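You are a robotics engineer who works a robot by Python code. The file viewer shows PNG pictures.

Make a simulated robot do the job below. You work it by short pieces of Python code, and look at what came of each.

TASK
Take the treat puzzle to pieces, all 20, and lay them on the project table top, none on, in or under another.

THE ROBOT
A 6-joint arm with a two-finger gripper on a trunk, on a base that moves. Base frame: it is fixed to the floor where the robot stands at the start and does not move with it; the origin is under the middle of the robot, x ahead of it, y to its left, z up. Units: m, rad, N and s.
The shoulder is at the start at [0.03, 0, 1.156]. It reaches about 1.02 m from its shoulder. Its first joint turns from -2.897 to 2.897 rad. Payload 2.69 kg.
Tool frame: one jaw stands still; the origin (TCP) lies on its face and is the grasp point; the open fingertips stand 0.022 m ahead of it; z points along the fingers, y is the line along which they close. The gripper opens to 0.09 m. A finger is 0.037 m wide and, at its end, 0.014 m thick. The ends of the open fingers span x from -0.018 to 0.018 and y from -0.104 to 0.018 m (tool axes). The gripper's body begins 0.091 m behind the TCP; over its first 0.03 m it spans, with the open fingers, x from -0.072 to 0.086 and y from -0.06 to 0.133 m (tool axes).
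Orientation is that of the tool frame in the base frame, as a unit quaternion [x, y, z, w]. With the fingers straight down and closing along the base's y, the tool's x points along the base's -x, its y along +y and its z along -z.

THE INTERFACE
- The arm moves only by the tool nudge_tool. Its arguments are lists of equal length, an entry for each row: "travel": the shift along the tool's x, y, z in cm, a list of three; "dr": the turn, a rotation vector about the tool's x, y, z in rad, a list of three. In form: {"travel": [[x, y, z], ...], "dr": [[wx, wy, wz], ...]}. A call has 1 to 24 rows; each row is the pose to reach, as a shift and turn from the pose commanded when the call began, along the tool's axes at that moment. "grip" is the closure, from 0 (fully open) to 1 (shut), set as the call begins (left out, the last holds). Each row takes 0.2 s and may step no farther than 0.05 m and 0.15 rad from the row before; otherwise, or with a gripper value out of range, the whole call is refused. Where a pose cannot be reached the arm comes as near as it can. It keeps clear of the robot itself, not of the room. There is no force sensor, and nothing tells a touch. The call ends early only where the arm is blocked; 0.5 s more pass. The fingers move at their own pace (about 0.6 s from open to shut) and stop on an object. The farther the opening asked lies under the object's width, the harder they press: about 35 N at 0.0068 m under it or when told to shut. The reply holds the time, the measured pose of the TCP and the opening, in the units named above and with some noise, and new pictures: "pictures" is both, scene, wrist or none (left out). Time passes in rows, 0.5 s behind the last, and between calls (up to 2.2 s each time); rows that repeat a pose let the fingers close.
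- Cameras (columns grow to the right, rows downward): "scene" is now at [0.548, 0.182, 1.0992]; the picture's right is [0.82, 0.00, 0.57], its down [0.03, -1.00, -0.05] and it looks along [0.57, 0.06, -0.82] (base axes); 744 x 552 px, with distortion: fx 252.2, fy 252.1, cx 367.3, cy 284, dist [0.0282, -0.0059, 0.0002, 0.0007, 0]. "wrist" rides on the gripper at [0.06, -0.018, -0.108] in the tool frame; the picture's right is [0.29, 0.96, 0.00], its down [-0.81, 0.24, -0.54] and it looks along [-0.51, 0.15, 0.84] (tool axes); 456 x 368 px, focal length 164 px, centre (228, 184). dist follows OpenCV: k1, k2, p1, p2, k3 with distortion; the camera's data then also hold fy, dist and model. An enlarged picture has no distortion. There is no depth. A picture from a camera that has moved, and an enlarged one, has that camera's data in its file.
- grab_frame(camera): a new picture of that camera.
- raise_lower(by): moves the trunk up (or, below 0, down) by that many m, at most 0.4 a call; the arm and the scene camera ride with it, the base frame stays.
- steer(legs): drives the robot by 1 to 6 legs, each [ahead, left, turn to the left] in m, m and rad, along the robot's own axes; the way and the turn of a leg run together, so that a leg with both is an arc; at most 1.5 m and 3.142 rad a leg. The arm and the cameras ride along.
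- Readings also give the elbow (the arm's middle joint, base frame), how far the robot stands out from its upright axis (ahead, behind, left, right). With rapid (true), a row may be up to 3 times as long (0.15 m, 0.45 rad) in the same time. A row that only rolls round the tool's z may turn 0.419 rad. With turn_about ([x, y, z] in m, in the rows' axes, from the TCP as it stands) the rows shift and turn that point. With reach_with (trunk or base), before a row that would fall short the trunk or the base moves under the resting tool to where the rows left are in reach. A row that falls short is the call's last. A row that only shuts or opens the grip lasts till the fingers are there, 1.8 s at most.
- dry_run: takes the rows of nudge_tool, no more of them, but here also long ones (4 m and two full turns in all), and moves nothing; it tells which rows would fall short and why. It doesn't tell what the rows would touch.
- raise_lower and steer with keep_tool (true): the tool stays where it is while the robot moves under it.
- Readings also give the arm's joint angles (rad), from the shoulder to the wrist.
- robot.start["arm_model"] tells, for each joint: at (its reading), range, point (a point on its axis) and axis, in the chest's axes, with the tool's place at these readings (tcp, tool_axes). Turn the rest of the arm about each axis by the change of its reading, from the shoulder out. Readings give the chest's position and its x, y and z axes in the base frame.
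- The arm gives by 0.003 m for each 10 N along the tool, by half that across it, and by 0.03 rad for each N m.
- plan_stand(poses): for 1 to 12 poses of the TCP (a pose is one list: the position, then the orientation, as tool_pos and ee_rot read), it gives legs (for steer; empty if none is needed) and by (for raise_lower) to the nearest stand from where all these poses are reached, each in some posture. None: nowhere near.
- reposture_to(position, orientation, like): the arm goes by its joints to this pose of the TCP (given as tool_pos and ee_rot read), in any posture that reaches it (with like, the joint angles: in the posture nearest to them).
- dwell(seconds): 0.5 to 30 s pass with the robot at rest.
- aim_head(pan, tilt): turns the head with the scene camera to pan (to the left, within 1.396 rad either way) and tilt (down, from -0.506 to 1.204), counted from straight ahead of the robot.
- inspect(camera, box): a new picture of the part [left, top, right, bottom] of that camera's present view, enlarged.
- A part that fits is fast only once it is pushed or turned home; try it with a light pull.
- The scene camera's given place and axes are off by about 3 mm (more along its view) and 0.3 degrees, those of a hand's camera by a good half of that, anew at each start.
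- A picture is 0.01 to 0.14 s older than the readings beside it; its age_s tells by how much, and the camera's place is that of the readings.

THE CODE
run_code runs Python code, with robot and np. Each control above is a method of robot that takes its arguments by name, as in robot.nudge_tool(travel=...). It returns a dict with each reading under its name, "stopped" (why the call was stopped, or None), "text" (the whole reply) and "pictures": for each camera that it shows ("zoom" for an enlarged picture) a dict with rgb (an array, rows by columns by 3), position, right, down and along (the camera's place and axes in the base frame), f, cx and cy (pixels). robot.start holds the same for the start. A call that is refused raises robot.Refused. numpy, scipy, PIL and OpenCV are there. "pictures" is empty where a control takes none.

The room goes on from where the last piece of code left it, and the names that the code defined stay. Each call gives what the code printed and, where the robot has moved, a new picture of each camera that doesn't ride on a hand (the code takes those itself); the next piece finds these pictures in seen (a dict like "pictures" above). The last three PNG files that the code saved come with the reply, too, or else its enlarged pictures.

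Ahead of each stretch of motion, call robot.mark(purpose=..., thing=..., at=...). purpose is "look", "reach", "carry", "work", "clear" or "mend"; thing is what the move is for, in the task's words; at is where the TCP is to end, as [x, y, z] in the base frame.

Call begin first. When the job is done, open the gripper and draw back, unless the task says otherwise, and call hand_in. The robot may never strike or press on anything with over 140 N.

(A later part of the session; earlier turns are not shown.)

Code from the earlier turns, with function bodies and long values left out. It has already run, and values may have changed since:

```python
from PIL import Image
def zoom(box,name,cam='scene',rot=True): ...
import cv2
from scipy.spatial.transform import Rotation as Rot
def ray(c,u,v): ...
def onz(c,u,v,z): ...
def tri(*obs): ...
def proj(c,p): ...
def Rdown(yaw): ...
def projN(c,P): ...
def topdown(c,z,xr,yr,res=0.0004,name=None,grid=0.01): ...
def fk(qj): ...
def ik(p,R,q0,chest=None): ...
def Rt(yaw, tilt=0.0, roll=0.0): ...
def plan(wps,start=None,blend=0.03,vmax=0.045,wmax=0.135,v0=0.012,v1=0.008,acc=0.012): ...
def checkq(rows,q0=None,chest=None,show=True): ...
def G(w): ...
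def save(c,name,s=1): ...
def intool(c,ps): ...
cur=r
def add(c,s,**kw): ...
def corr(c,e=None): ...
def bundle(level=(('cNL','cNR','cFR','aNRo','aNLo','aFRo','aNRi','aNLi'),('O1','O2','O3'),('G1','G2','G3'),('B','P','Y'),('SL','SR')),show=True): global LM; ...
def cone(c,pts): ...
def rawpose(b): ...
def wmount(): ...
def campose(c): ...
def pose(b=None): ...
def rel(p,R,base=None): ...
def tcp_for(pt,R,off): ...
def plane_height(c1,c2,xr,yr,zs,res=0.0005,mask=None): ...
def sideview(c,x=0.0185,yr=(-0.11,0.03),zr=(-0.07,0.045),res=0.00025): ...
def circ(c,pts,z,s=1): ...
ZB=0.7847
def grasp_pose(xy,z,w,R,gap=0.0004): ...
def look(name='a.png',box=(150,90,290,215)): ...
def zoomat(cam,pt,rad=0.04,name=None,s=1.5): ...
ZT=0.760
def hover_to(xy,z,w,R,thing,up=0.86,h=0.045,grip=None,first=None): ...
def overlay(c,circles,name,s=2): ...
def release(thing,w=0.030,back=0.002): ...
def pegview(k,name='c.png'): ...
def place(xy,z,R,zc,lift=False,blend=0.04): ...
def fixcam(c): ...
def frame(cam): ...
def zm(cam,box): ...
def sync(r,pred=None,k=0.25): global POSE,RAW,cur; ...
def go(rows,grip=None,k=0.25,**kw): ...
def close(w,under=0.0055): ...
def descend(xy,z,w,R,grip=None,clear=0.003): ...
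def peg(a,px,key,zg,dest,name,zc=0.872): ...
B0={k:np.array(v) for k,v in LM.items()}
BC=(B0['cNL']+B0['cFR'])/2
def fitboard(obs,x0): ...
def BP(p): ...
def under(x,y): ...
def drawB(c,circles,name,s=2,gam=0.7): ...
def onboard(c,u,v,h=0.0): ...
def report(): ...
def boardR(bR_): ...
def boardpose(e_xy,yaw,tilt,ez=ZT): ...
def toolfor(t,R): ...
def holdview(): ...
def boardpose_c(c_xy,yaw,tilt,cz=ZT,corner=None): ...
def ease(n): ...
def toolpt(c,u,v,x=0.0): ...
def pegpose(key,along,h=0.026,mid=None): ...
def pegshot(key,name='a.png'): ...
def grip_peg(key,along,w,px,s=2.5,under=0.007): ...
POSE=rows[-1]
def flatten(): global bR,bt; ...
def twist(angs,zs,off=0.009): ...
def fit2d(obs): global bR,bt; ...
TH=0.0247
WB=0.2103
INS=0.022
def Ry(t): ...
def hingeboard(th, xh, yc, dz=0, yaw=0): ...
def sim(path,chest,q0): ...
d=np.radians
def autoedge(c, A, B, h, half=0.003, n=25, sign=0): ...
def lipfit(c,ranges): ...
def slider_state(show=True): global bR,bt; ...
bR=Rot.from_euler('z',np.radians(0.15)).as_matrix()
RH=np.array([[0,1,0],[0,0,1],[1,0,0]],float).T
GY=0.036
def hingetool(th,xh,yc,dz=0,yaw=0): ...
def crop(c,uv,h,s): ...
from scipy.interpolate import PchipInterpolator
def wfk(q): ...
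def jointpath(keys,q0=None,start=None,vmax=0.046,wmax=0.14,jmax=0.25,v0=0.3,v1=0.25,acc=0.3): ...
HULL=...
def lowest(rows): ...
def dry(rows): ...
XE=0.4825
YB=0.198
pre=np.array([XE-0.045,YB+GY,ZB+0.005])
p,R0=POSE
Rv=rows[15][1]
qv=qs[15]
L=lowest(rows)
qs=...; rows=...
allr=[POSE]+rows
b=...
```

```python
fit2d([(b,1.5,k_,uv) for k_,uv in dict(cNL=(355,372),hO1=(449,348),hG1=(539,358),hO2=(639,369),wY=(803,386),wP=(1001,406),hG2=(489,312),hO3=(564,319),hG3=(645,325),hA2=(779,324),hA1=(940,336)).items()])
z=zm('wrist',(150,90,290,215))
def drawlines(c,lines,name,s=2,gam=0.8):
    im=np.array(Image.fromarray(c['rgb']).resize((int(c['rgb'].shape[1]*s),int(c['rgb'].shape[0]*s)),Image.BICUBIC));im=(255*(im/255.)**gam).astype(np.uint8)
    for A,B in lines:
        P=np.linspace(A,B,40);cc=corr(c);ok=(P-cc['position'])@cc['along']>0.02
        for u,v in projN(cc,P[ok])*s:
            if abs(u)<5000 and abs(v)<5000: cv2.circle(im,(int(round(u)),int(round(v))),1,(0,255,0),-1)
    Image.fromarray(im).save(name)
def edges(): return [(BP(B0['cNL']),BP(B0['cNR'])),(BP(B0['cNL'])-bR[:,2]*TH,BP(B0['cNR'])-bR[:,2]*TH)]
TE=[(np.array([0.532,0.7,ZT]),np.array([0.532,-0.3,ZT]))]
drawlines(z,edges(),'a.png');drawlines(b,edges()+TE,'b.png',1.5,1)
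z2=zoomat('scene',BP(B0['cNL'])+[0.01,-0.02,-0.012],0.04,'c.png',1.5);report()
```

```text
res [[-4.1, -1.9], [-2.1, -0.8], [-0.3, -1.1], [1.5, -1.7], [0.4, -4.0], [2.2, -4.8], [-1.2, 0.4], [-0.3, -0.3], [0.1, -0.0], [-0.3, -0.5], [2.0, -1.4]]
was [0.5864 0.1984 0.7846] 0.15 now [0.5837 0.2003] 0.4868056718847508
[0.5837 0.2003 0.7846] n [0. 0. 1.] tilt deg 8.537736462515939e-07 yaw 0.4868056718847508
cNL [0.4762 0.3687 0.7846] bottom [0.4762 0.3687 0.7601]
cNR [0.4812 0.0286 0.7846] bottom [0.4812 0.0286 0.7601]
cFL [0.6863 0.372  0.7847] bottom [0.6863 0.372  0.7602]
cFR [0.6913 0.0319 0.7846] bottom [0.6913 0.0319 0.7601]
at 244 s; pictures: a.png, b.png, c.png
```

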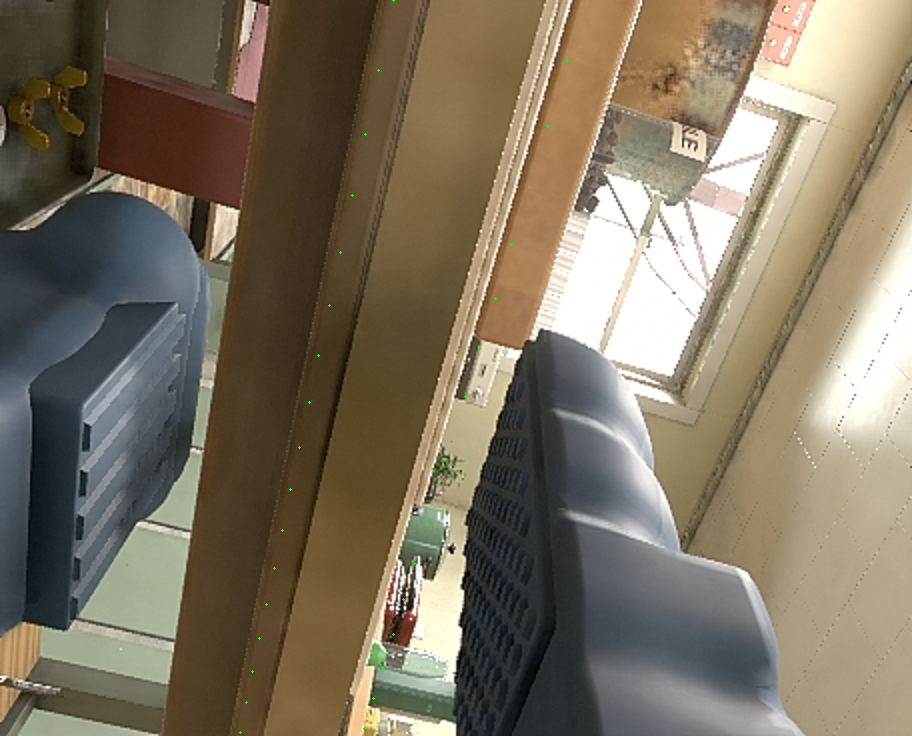

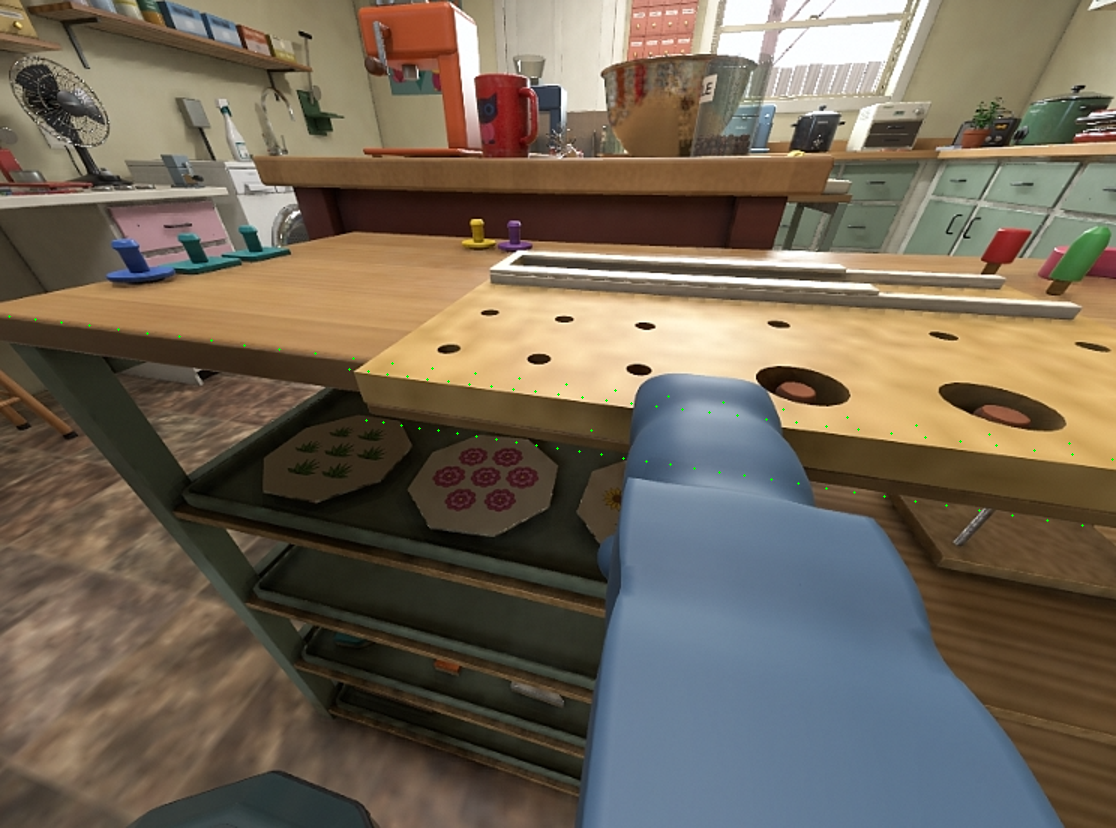

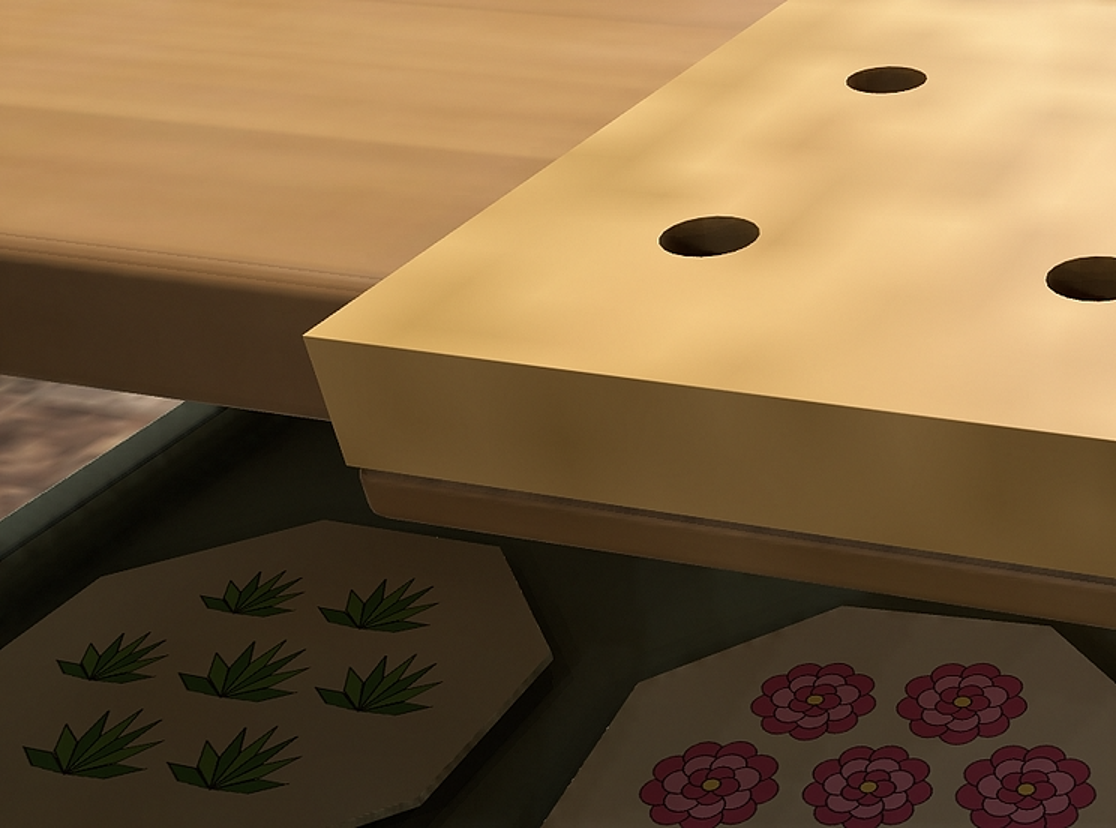

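```python
def onx(c,u,v,x):
    o,d_=ray(corr(c),u,v);return o+d_*(x-o[0])/d_[0]
bt=np.array([0.5864,0.1984,BC[2]]);bR=Rot.from_euler('z',np.radians(0.15)).as_matrix()
zz=zm('wrist',(185,130,245,190));save(zz,'a.png',2)
zr_=zm('wrist',(150,215,215,290));save(zr_,'b.png',2)
for nm,pts,x in [('top',[(541,0),(478,235),(350,690)],0.4822),('layer',[(426,0),(362,290),(266,730)],0.4822),('bottom',[(378,0),(318,290),(233,730)],0.4837),('table underside',[(270,0),(163,730)],0.533)]:
    print(nm,[onx(z,u/2,v/2,x).round(4).tolist() for u,v in pts])
```

```text
top [[0.4822, 0.2871, 0.7791], [0.4822, 0.2541, 0.7796], [0.4822, 0.1576, 0.7798]]
layer [[0.4822, 0.2825, 0.7639], [0.4822, 0.2403, 0.7642], [0.4822, 0.1415, 0.765]]
bottom [[0.4837, 0.2805, 0.7574], [0.4837, 0.2378, 0.7573], [0.4837, 0.1379, 0.7581]]
table underside [[0.533, 0.2709, 0.7339], [0.533, 0.0829, 0.7347]]
at 244 s; pictures: a.png, b.png
```

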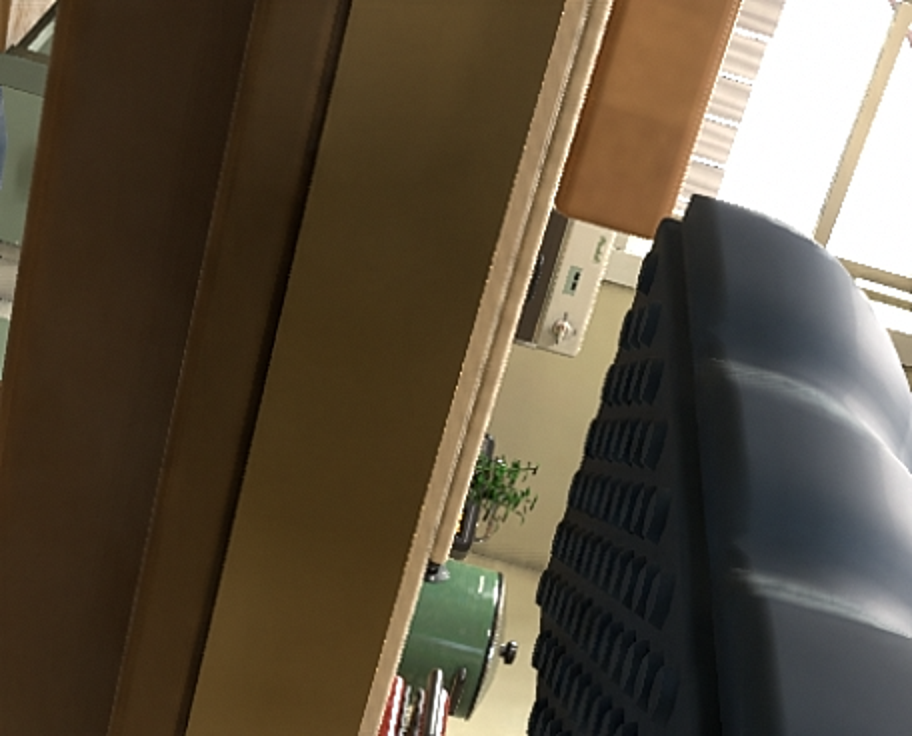

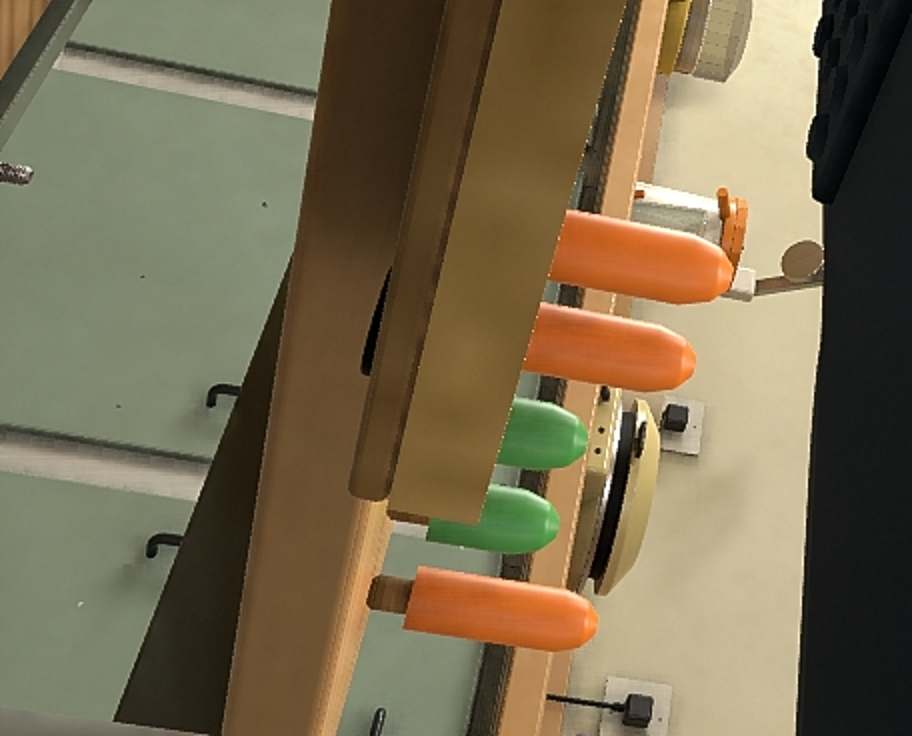

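```python
for x in (0.49,0.495,0.50,0.505,0.51,0.515,0.52):
    print(x,onx(zr_,364/2,374/2,x).round(4),onx(zr_,386/2,272/2,x).round(4))
print('corner',onx(zr_,479/2,524/2,0.4828),onx(zr_,385/2,500/2,0.4843))
```

```text
0.49 [0.49   0.0436 0.7561] [0.49   0.0703 0.7563]
0.495 [0.495  0.0359 0.7556] [0.495  0.0634 0.7558]
0.5 [0.5    0.0282 0.7551] [0.5    0.0565 0.7554]
0.505 [0.505  0.0204 0.7546] [0.505  0.0496 0.7549]
0.51 [0.51   0.0127 0.7541] [0.51   0.0427 0.7544]
0.515 [0.515  0.005  0.7536] [0.515  0.0358 0.7539]
0.52 [ 0.52   -0.0027  0.7532] [0.52   0.029  0.7534]
corner [0.4828 0.0188 0.7803] [0.4843 0.0187 0.7641]
at 244 s; pictures: none, as the robot has not moved
```

```python
GY=0.026
g=np.array([0.5035,0.1984+GY,0.7847]);p,R0=POSE
go(plan([(np.array([0.465,g[1],0.7875]),RH),(g,RH,0.012)],blend=0.01,v0=0.008,v1=0.004,acc=0.006),k=0.1)
z=look('a.png');b=frame('scene');drawlines(b,TE,'b.png',1.5,1)
```

```text
t 246.1 n 6 pos [0.5033 0.2237 0.7849] err mm [-0.2 -0.7  0.2] rot [-0.001  0.001  0.005] w 0.0399 stopped None
at 246 s; pictures: scene, a.png, b.png
```

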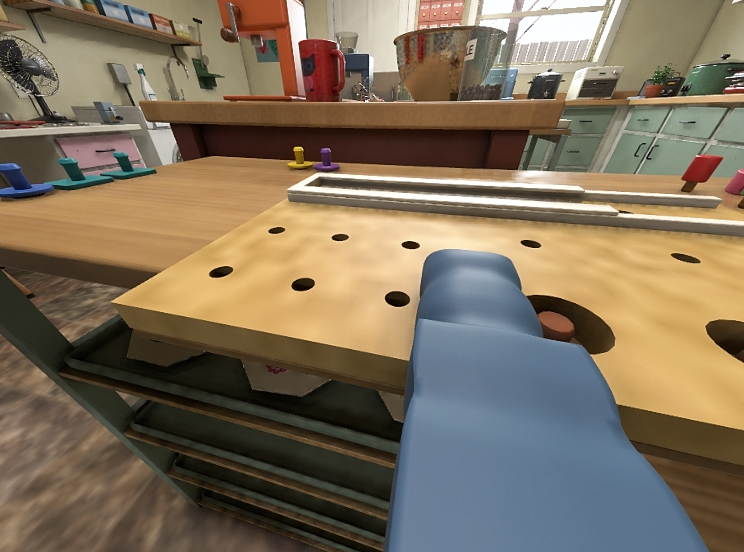

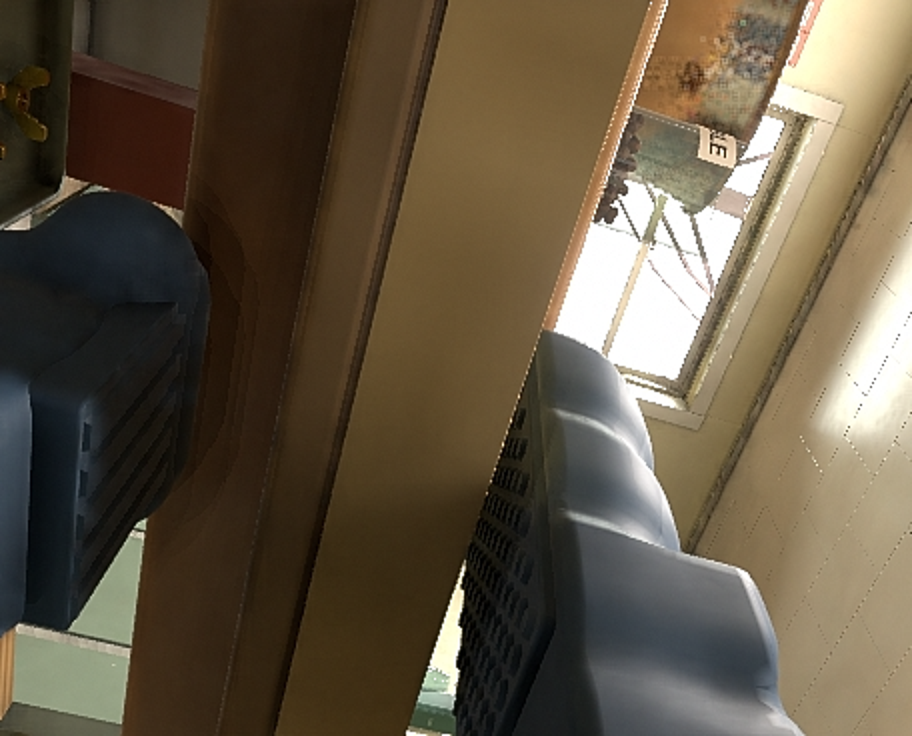

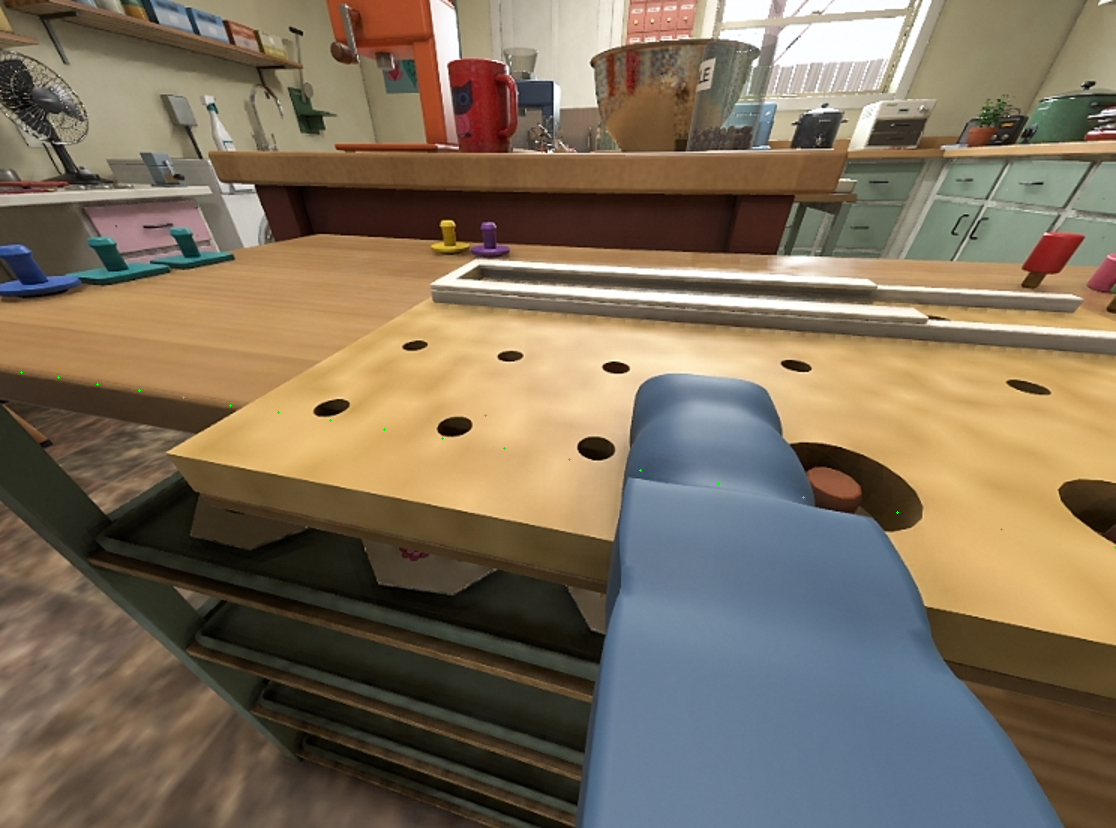

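```python
for x in (0.478,0.481,0.484):
    t=np.mean([onx(z,u/2,v/2,x)[2] for u,v in [(651,0),(543,325),(406,735)]]);l=np.mean([onx(z,u/2,v/2,x)[2] for u,v in [(448,0),(276,735)]]);bb=np.mean([onx(z,u/2,v/2,x+0.002)[2] for u,v in [(357,0),(218,735)]])
    t0=np.mean([onx(zz,u/2,v/2,x)[2] for u,v in [(563,0),(360,735)]]);l0=np.mean([onx(zz,u/2,v/2,x)[2] for u,v in [(352,0),(185,735)]]);b0=np.mean([onx(zz,u/2,v/2,x+0.002)[2] for u,v in [(254,0),(108,735)]])
    print(x,'now',round(t,4),round(t-l,5),round(t-bb,5),'before',round(t0,4),round(t0-l0,5),round(t0-b0,5))
keys=dict(cNL=(167,452),hO1=(331,408),hG1=(454,426),hO2=(596,448),hG2=(414,345),hO3=(510,356),hG3=(616,367),hA2=(796,366),hA1=(1028,387))
t6,R6=fitboard([(b,1.5,k_,uv) for k_,uv in keys.items()],np.r_[bt,0,0,0]);print(t6,Rot.from_matrix(R6).as_rotvec(),t6+R6@(np.array([0.6748,0.245,ZB])-BC))
```

```text
0.478 now 0.7788 0.01457 0.0213 before 0.7796 0.01488 0.0218
0.481 now 0.7792 0.01509 0.02205 before 0.7798 0.01518 0.02223
0.484 now 0.7796 0.01561 0.02281 before 0.78 0.01548 0.02266
res [[-0.2, 0.4], [0.1, -0.6], [-0.1, 0.1], [-0.2, 0.1], [0.5, 0.1], [0.4, -0.1], [-0.1, 0.3], [-0.2, -0.4], [-0.0, 0.1]]
[0.5858 0.1985 0.7839] [ 0.001  -0.0255 -0.0084] [0.481  0.2255 0.7813]
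at 246 s; pictures: none, as the robot has not moved
```

```python
PV=np.array([[-0.012,0,0],[-0.002,0,0.003],[0,0,0.0094],[0,0,0.0247],[-0.009,0,0.0343]])
PA=[np.arctan2(PV[i+1,2]-PV[i,2],PV[i+1,0]-PV[i,0]) for i in range(4)]
INS=0.0215
def hingeboard(th,xh,yc,dz=0,yaw=0):
    # xh: x of the far edge when the board lies flat; rolls without slip over its profile
    piv=PV[0].copy();i=0
    while i<4 and th>PA[i]: piv=piv+Ry(PA[i])@(PV[i+1]-PV[i]);i+=1
    R=Ry(th);o=piv-R@PV[i];Q=Rot.from_euler('z',yaw).as_matrix()
    return np.array([xh,yc,ZT+dz])+Q@o,Q@R
def setboard(th,xh,yc,dz=0,yaw=0):
    global bt,bR
    o,R=hingeboard(th,xh,yc,dz,yaw);bR=R;bt=o+R@np.array([-WB/2,0,TH-0.0001])
def fromtool():
    global bt,bR
    p,R=POSE;bR=R@RH.T;bt=p+bR@np.array([WB/2-INS,-GY,-0.0001])
XH=POSE[0][0]-INS+WB;YC=POSE[0][1]-GY;print(XH,YC,hingetool(0,XH,YC)[0],POSE[0],hingetool(np.pi/2,XH,YC)[0])
go([POSE]*2,grip=G(0.010),k=0.1)
z0=look('c.png')
robot.mark(purpose='work',thing='board of the treat puzzle (tipped up to empty its wells)',at=hingetool(np.pi/2,XH,YC)[0].tolist())
rows=[hingetool(d(t),XH,YC) for t in (1.2,3.5,6.5,10,13,15)];checkq(rows)
go(rows,k=0.0)
z=look('a.png');b=frame('scene');save(b,'b.png',1.5)
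```

```text
0.6922831071907126 0.19833373748496932 [0.5035 0.2243 0.7847] [0.5035 0.2243 0.7847] [0.7127 0.2243 0.9488]
t 247.4 n 2 pos [0.5045 0.2236 0.7856] err mm [ 1.  -0.7  0.9] rot [-0.     0.     0.006] w 0.0218 stopped None
n 6 max step 0.062 
 min [ 1.345   1.1923  0.      1.8809  1.7391  1.3373 -1.7493  0.    ] 
 max [ 1.3966  1.4382  0.      2.0756  1.8215  1.5784 -1.7011  0.    ] 
 end [ 1.345   1.1923  0.      2.0756  1.8215  1.3373 -1.7011  0.    ]
t 249.0 n 6 pos [0.5152 0.2252 0.8289] err mm [-0.7  0.9 -0.7] rot [-0.001  0.002 -0.003] w 0.0218 stopped None
at 249 s; pictures: scene, c.png, a.png, b.png
```

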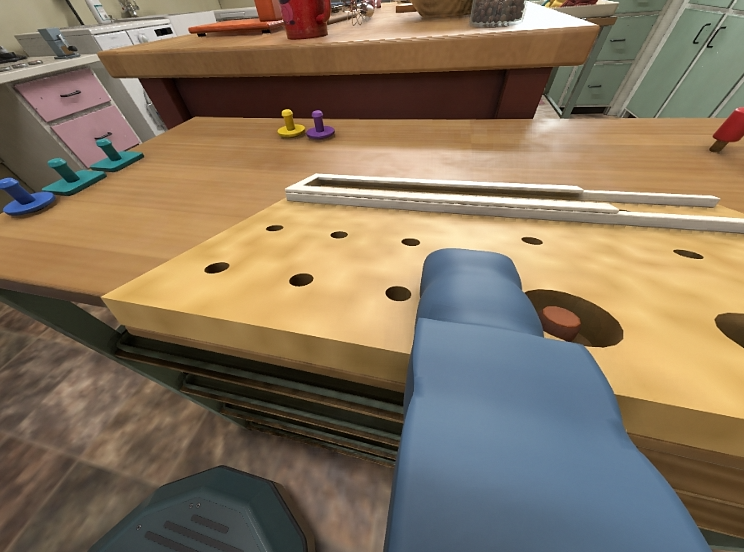

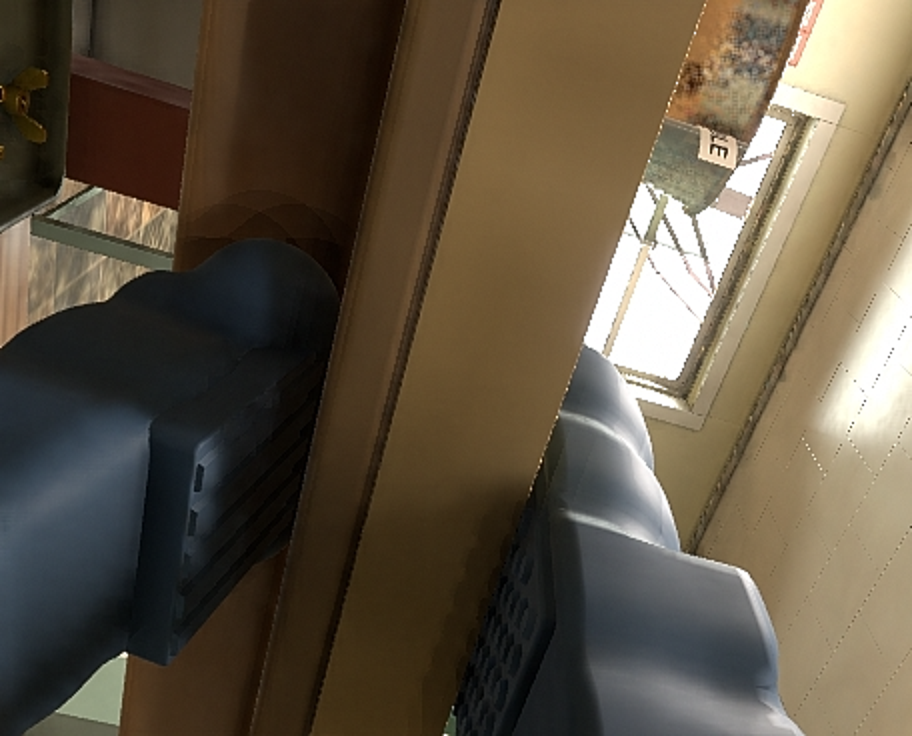

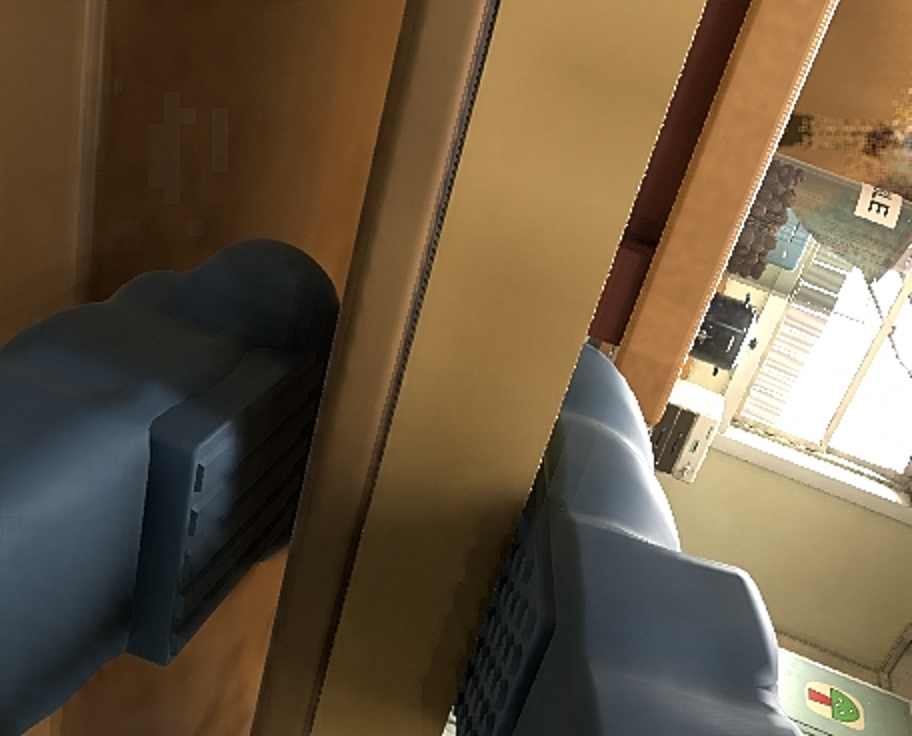

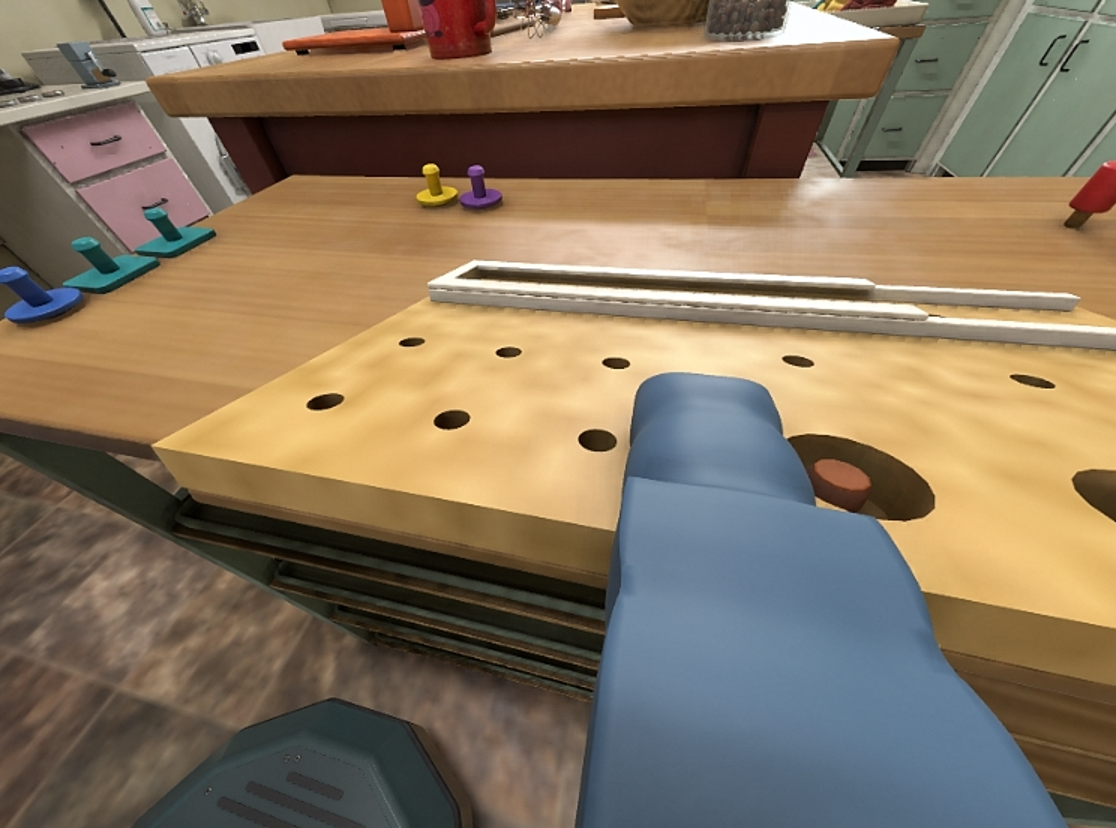

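```python
REF=dict(cNL=(153,446),hO1=(325,401),hG1=(452,419),hO2=(598,440),hG2=(412,342),hO3=(509,352),hG3=(616,363),hA2=(798,361),hA1=(1032,381))
ths=15+75*ease(23)
rows=[hingetool(d(t),XH,YC) for t in ths];checkq(rows);msg=dry(rows);print(msg,np.diff(ths).max())
if 'every row' in msg:
    go(rows,k=0.0);print(cur['joint angles'])
    z=look('a.png');b=frame('scene');save(b,'b.png',1.5);a=frame('wrist');save(a,'c.png',2)
```

```text
n 23 max step 0.324 
 min [ 0.6244  0.6371  0.      1.4654 -0.0045  0.3965 -1.6965  0.    ] 
 max [1.3405 1.1794 0.     2.1991 1.902  1.3242 0.9419 0.    ] 
 end [ 0.6244  0.8206  0.      1.4654 -0.0045  0.8546  0.9419  0.    ]
every row is in reach 4.116945107398578
t 254.1 n 23 pos [0.7114 0.2246 0.9502] err mm [-1.3  0.3  1.4] rot [ 0.001 -0.006  0.004] w 0.0218 stopped None
[0.634, 0.803, 0.0, 1.492, 0.005, 0.838, 0.922]
at 254 s; pictures: scene, a.png, b.png, c.png
```

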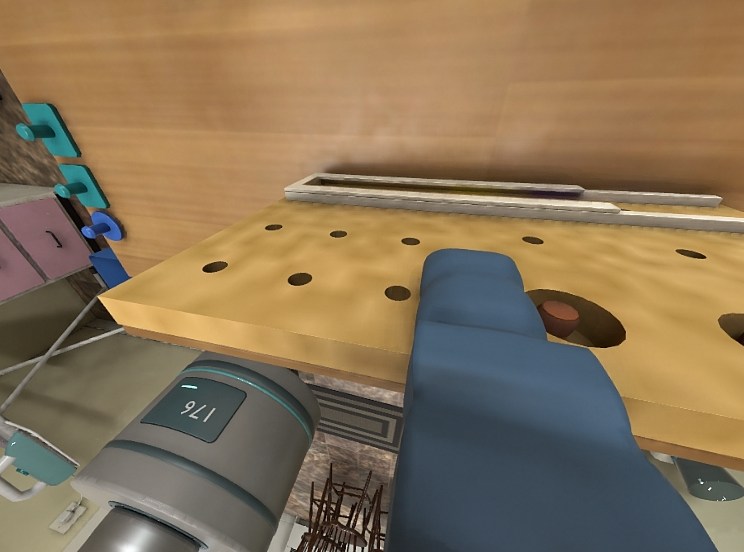

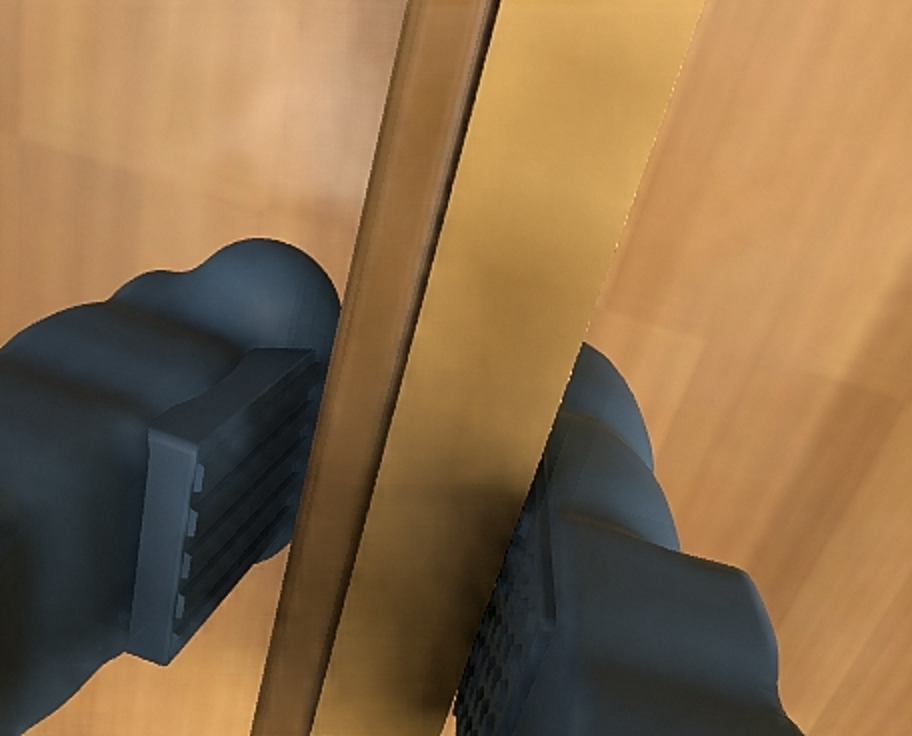

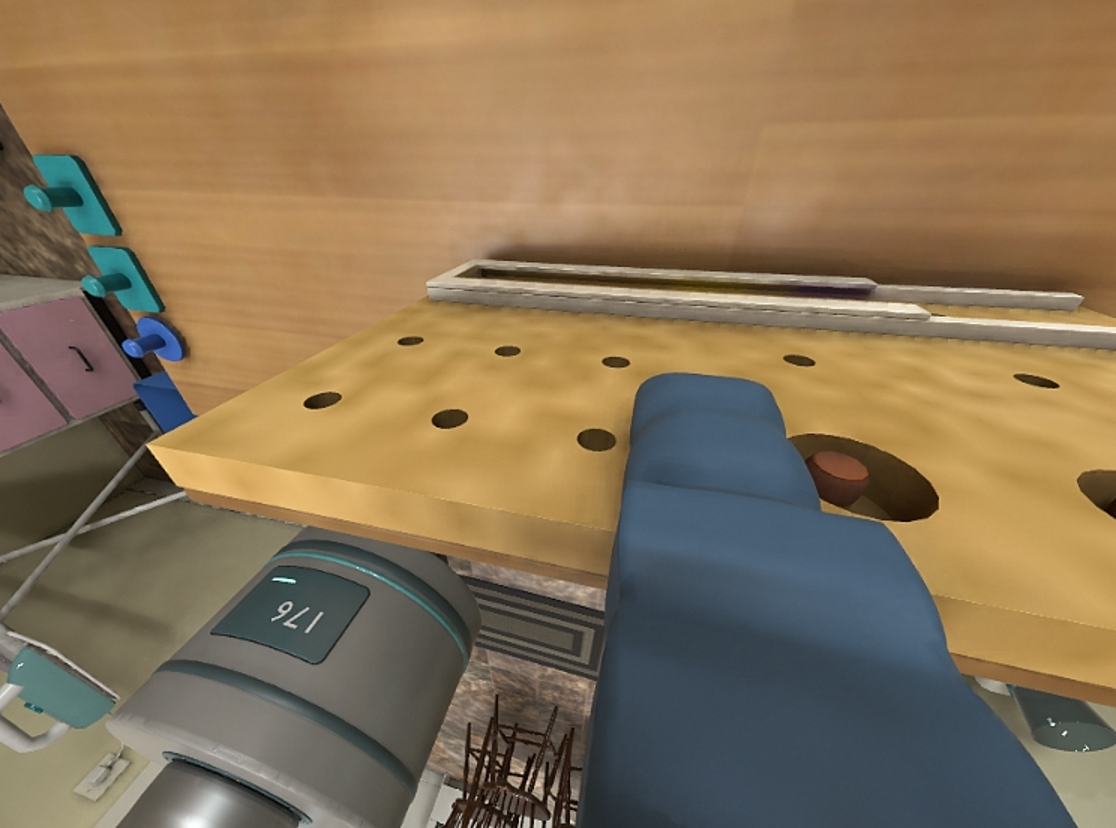

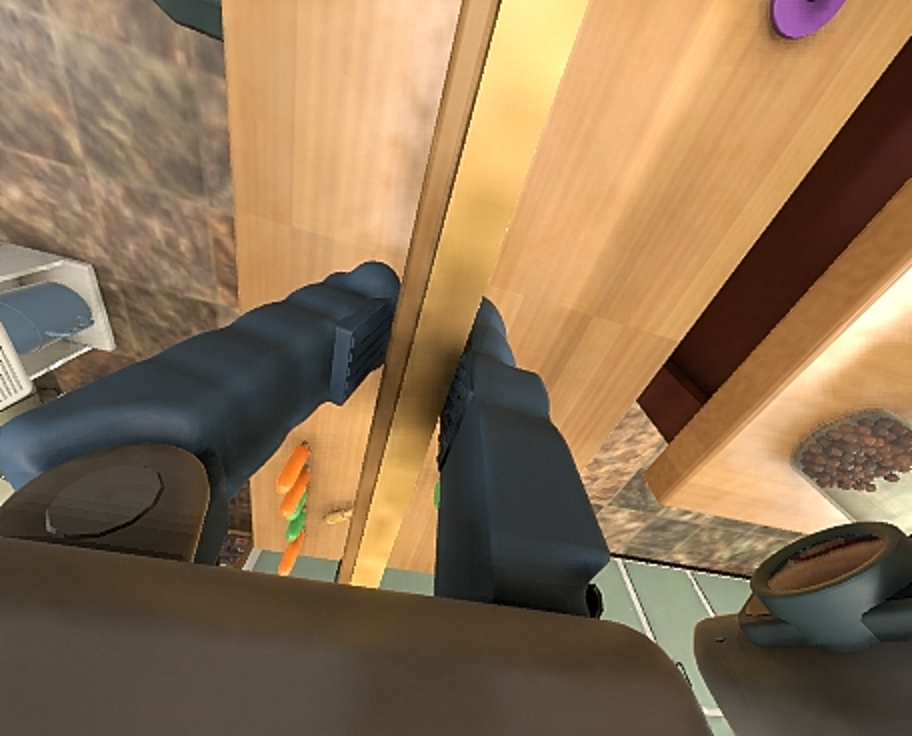

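```python
XP=XH-(0.7127-0.600);YP=0.500
p0,R0=hingetool(np.pi/2,XH,YC);p1,R1=hingetool(np.pi/2,XP,YP);up=np.array([0,0,0.014])
robot.mark(purpose='carry',thing='board of the treat puzzle',at=p1.tolist())
rows=plan([(p0+up,R0,0.008),(p1+up,R1,0.028),(p1,R1,0.006)],blend=[0.008,0.008],v0=0.003,v1=0.003,acc=0.005);checkq(rows)
print([r_[0].round(3).tolist() for r_ in rows])
go(rows,k=0.0);print(cur['joint angles'])
z=look('a.png');b=frame('scene');save(b,'b.png',1.5)
```

```text
n 18 max step 0.08 
 min [ 0.1774  0.4016  0.      1.4677 -0.0057  0.4456  0.9351  0.    ] 
 max [ 0.6296  0.8091  0.      2.2668 -0.0019  0.8696  1.3912  0.    ] 
 end [ 0.1774  0.4275  0.      2.2668 -0.0057  0.4456  1.3912  0.    ]
[[0.713, 0.224, 0.954], [0.712, 0.228, 0.962], [0.707, 0.24, 0.963], [0.7, 0.258, 0.963], [0.692, 0.279, 0.963], [0.683, 0.305, 0.963], [0.673, 0.33, 0.963], [0.664, 0.356, 0.963], [0.654, 0.381, 0.963], [0.645, 0.406, 0.963], [0.635, 0.432, 0.963], [0.626, 0.457, 0.963], [0.617, 0.481, 0.963], [0.61, 0.5, 0.963], [0.604, 0.515, 0.963], [0.6, 0.525, 0.96], [0.6, 0.526, 0.954], [0.6, 0.526, 0.949]]
t 258.2 n 18 pos [0.5997 0.5264 0.9498] err mm [-0.4  0.4  1. ] rot [-0.003 -0.002  0.004] w 0.0218 stopped None
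[0.18, 0.421, 0.0, 2.278, -0.007, 0.438, 1.388]
at 258 s; pictures: scene, a.png, b.png
```

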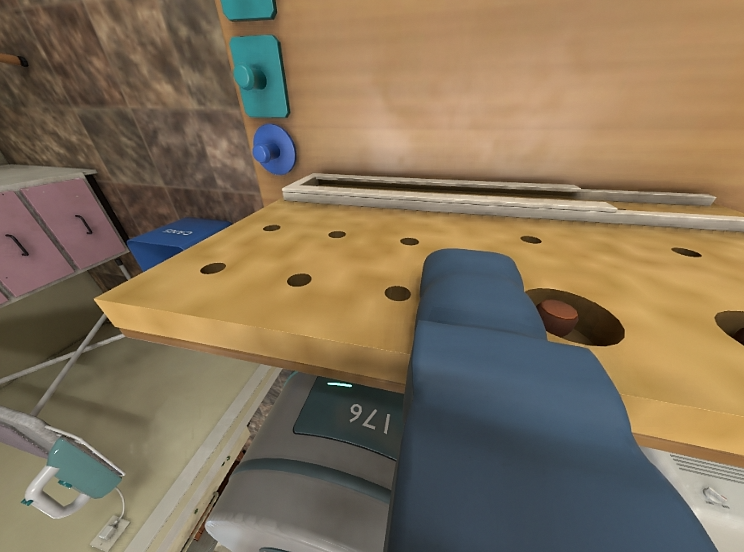

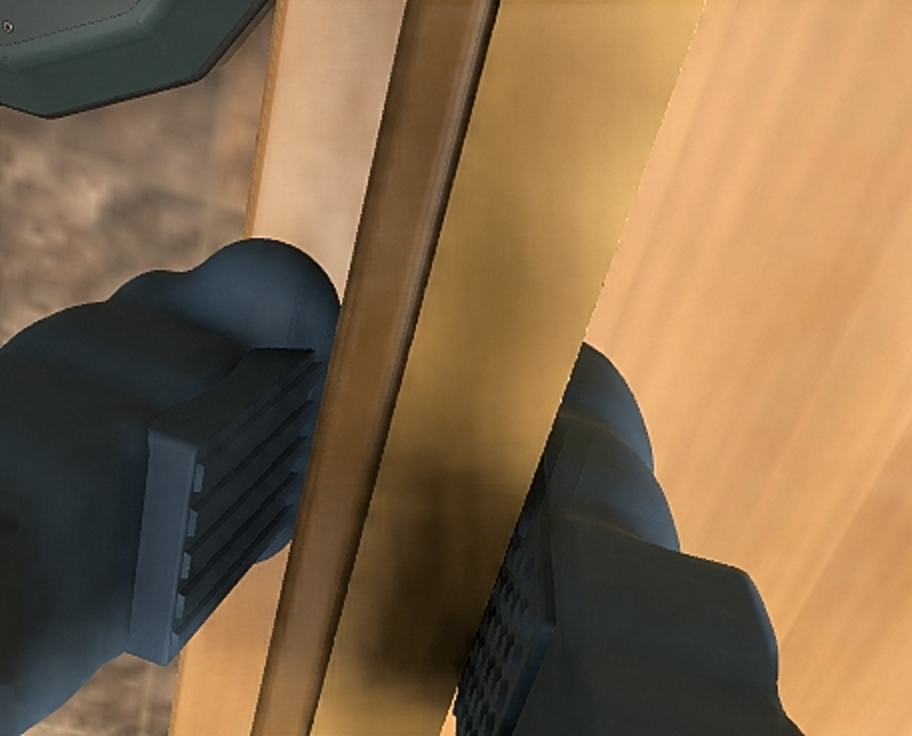

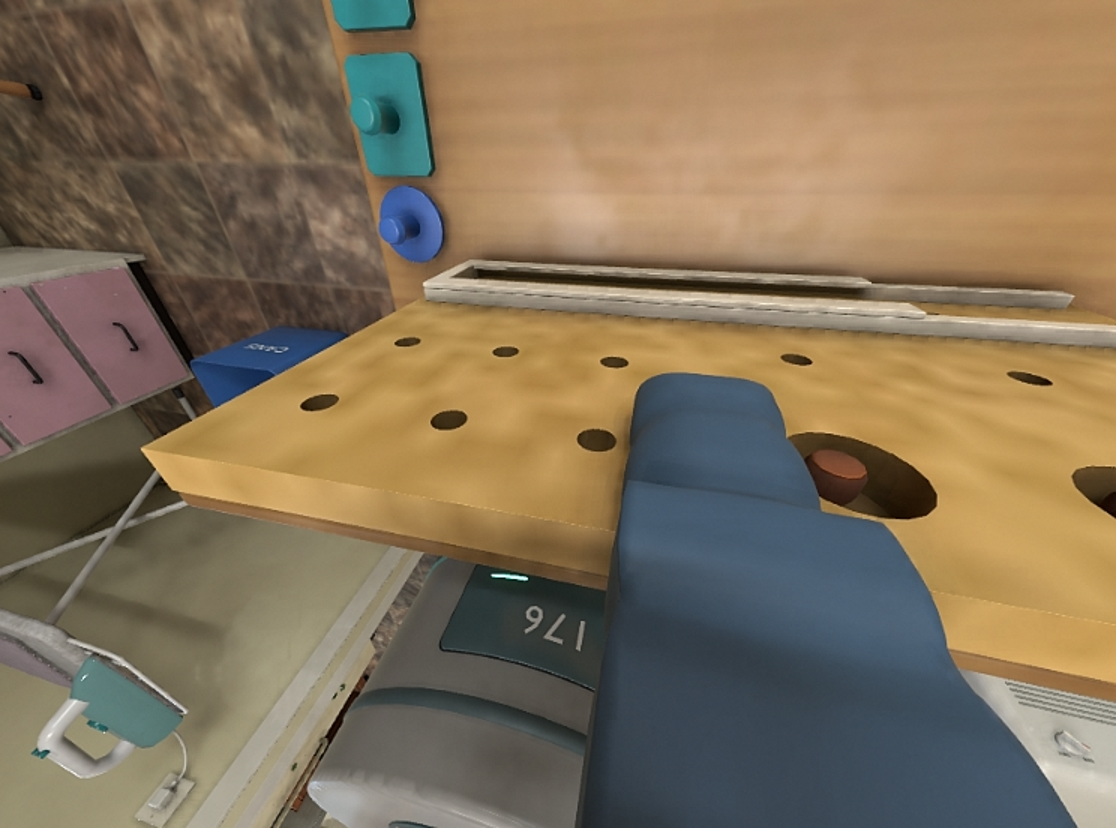

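```python
def camat(c,pose):
    p,R=c['tool'];Q=pose[1]@R.T;e=dict(c)
    e['position']=pose[0]+Q@(np.array(c['position'])-p)
    for k in('right','down','along'): e[k]=Q@np.array(c[k])
    return corr(e)
c15=camat(b,hingetool(d(15),XH,YC));c0=camat(b,(np.array([0.5035,0.2243,0.7847]),RH));cp=camat(b,(np.array([0.4378,0.2333,0.7897]),RH))
for nm,u,v in [('press base L',283,48),('press base R',425,45),('mug L',430,56),('mug R',490,55),('slab L',148,78),('slab R',897,40)]: print(nm,onz(c15,u/1.5,v/1.5,0.857).round(3))
print('handle',tri((c0,340/1.5,52/1.5),(cp,374/1.5,66/1.5)))
for x in (1.0,1.1,1.2): 
    o,d_=ray(c0,340/1.5,52/1.5);print((o+d_*(x-o[0])/d_[0]).round(3))
for t in (132,140):
    p_,R_=hingetool(d(t),XP,YP);P=p_+HULL@R_.T;print(t,p_.round(3),'hull max x',P[P[:,0].argmax()].round(3),'min z',P[P[:,2].argmin()].round(3),'wrist',(p_-0.238*R_[:,2]).round(3))
rows=[hingetool(d(t),XP,YP) for t in np.linspace(90,140,21)[1:]];checkq(rows);print(dry(rows))
```

```text
press base L [1.41  1.05  0.857]
press base R [1.299 0.673 0.857]
mug L [1.132 0.584 0.857]
mug R [1.106 0.486 0.857]
slab L [1.029 0.969 0.857]
slab R [1.005 0.063 0.857]
handle (array([1.1051, 0.734 , 0.9821]), [0.0001, 0.0001])
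[1.    0.658 0.961]
[1.1   0.73  0.981]
[1.2   0.802 1.001]
132 [0.726 0.526 0.9  ] hull max x [0.939 0.454 0.938] min z [0.725 0.506 0.872] wrist [0.886 0.526 1.077]
140 [0.745 0.526 0.883] hull max x [0.96  0.454 0.89 ] min z [0.899 0.454 0.839] wrist [0.927 0.526 1.036]
n 20 max step 0.099 
 min [ 0.0979  0.4583  0.      0.9032 -0.0832  0.5172  1.4042  0.    ] 
 max [ 0.1745  1.3     0.      2.2086 -0.0173  1.8072  1.4888  0.    ] 
 end [ 0.0979  1.3     0.      0.9032 -0.0832  1.8072  1.4841  0.    ]
every row is in reach
at 258 s; pictures: scene
```

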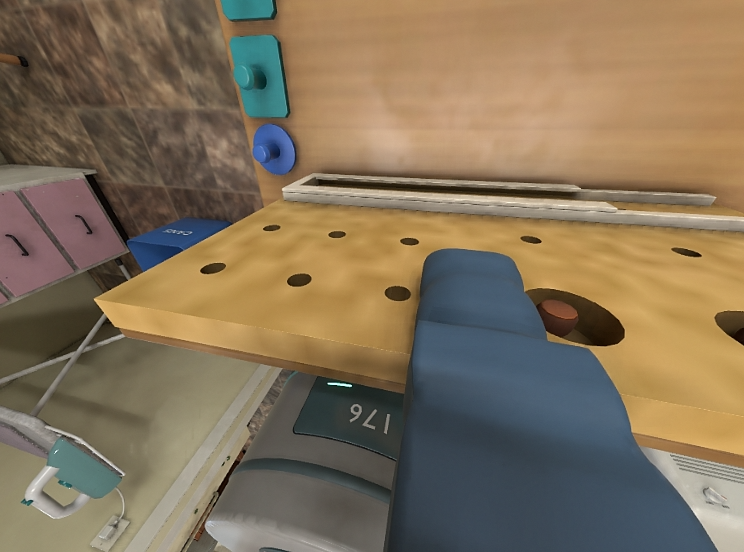

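```python
ths=[91.5,94.5,98.5,102.5,106.5,110,113,115.5,117.5,119.3,121,122.6,124.2,125.8,127.4,129,130.3,131]
robot.mark(purpose='work',thing='treats of the treat puzzle (poured out of the board)',at=hingetool(d(131),XP,YP)[0].tolist())
go([hingetool(d(t),XP,YP) for t in ths],k=0.0);print(cur['joint angles'])
b=frame('scene');save(b,'b.png',1.5);a=frame('wrist');save(a,'a.png',2)
```

```text
t 262.1 n 18 pos [0.7248 0.5257 0.9047] err mm [ 0.9 -0.3  2.2] rot [-0.004 -0.009  0.004] w 0.0218 stopped None
[0.103, 1.066, 0.0, 1.262, -0.075, 1.513, 1.492]
at 262 s; pictures: scene, b.png, a.png
```

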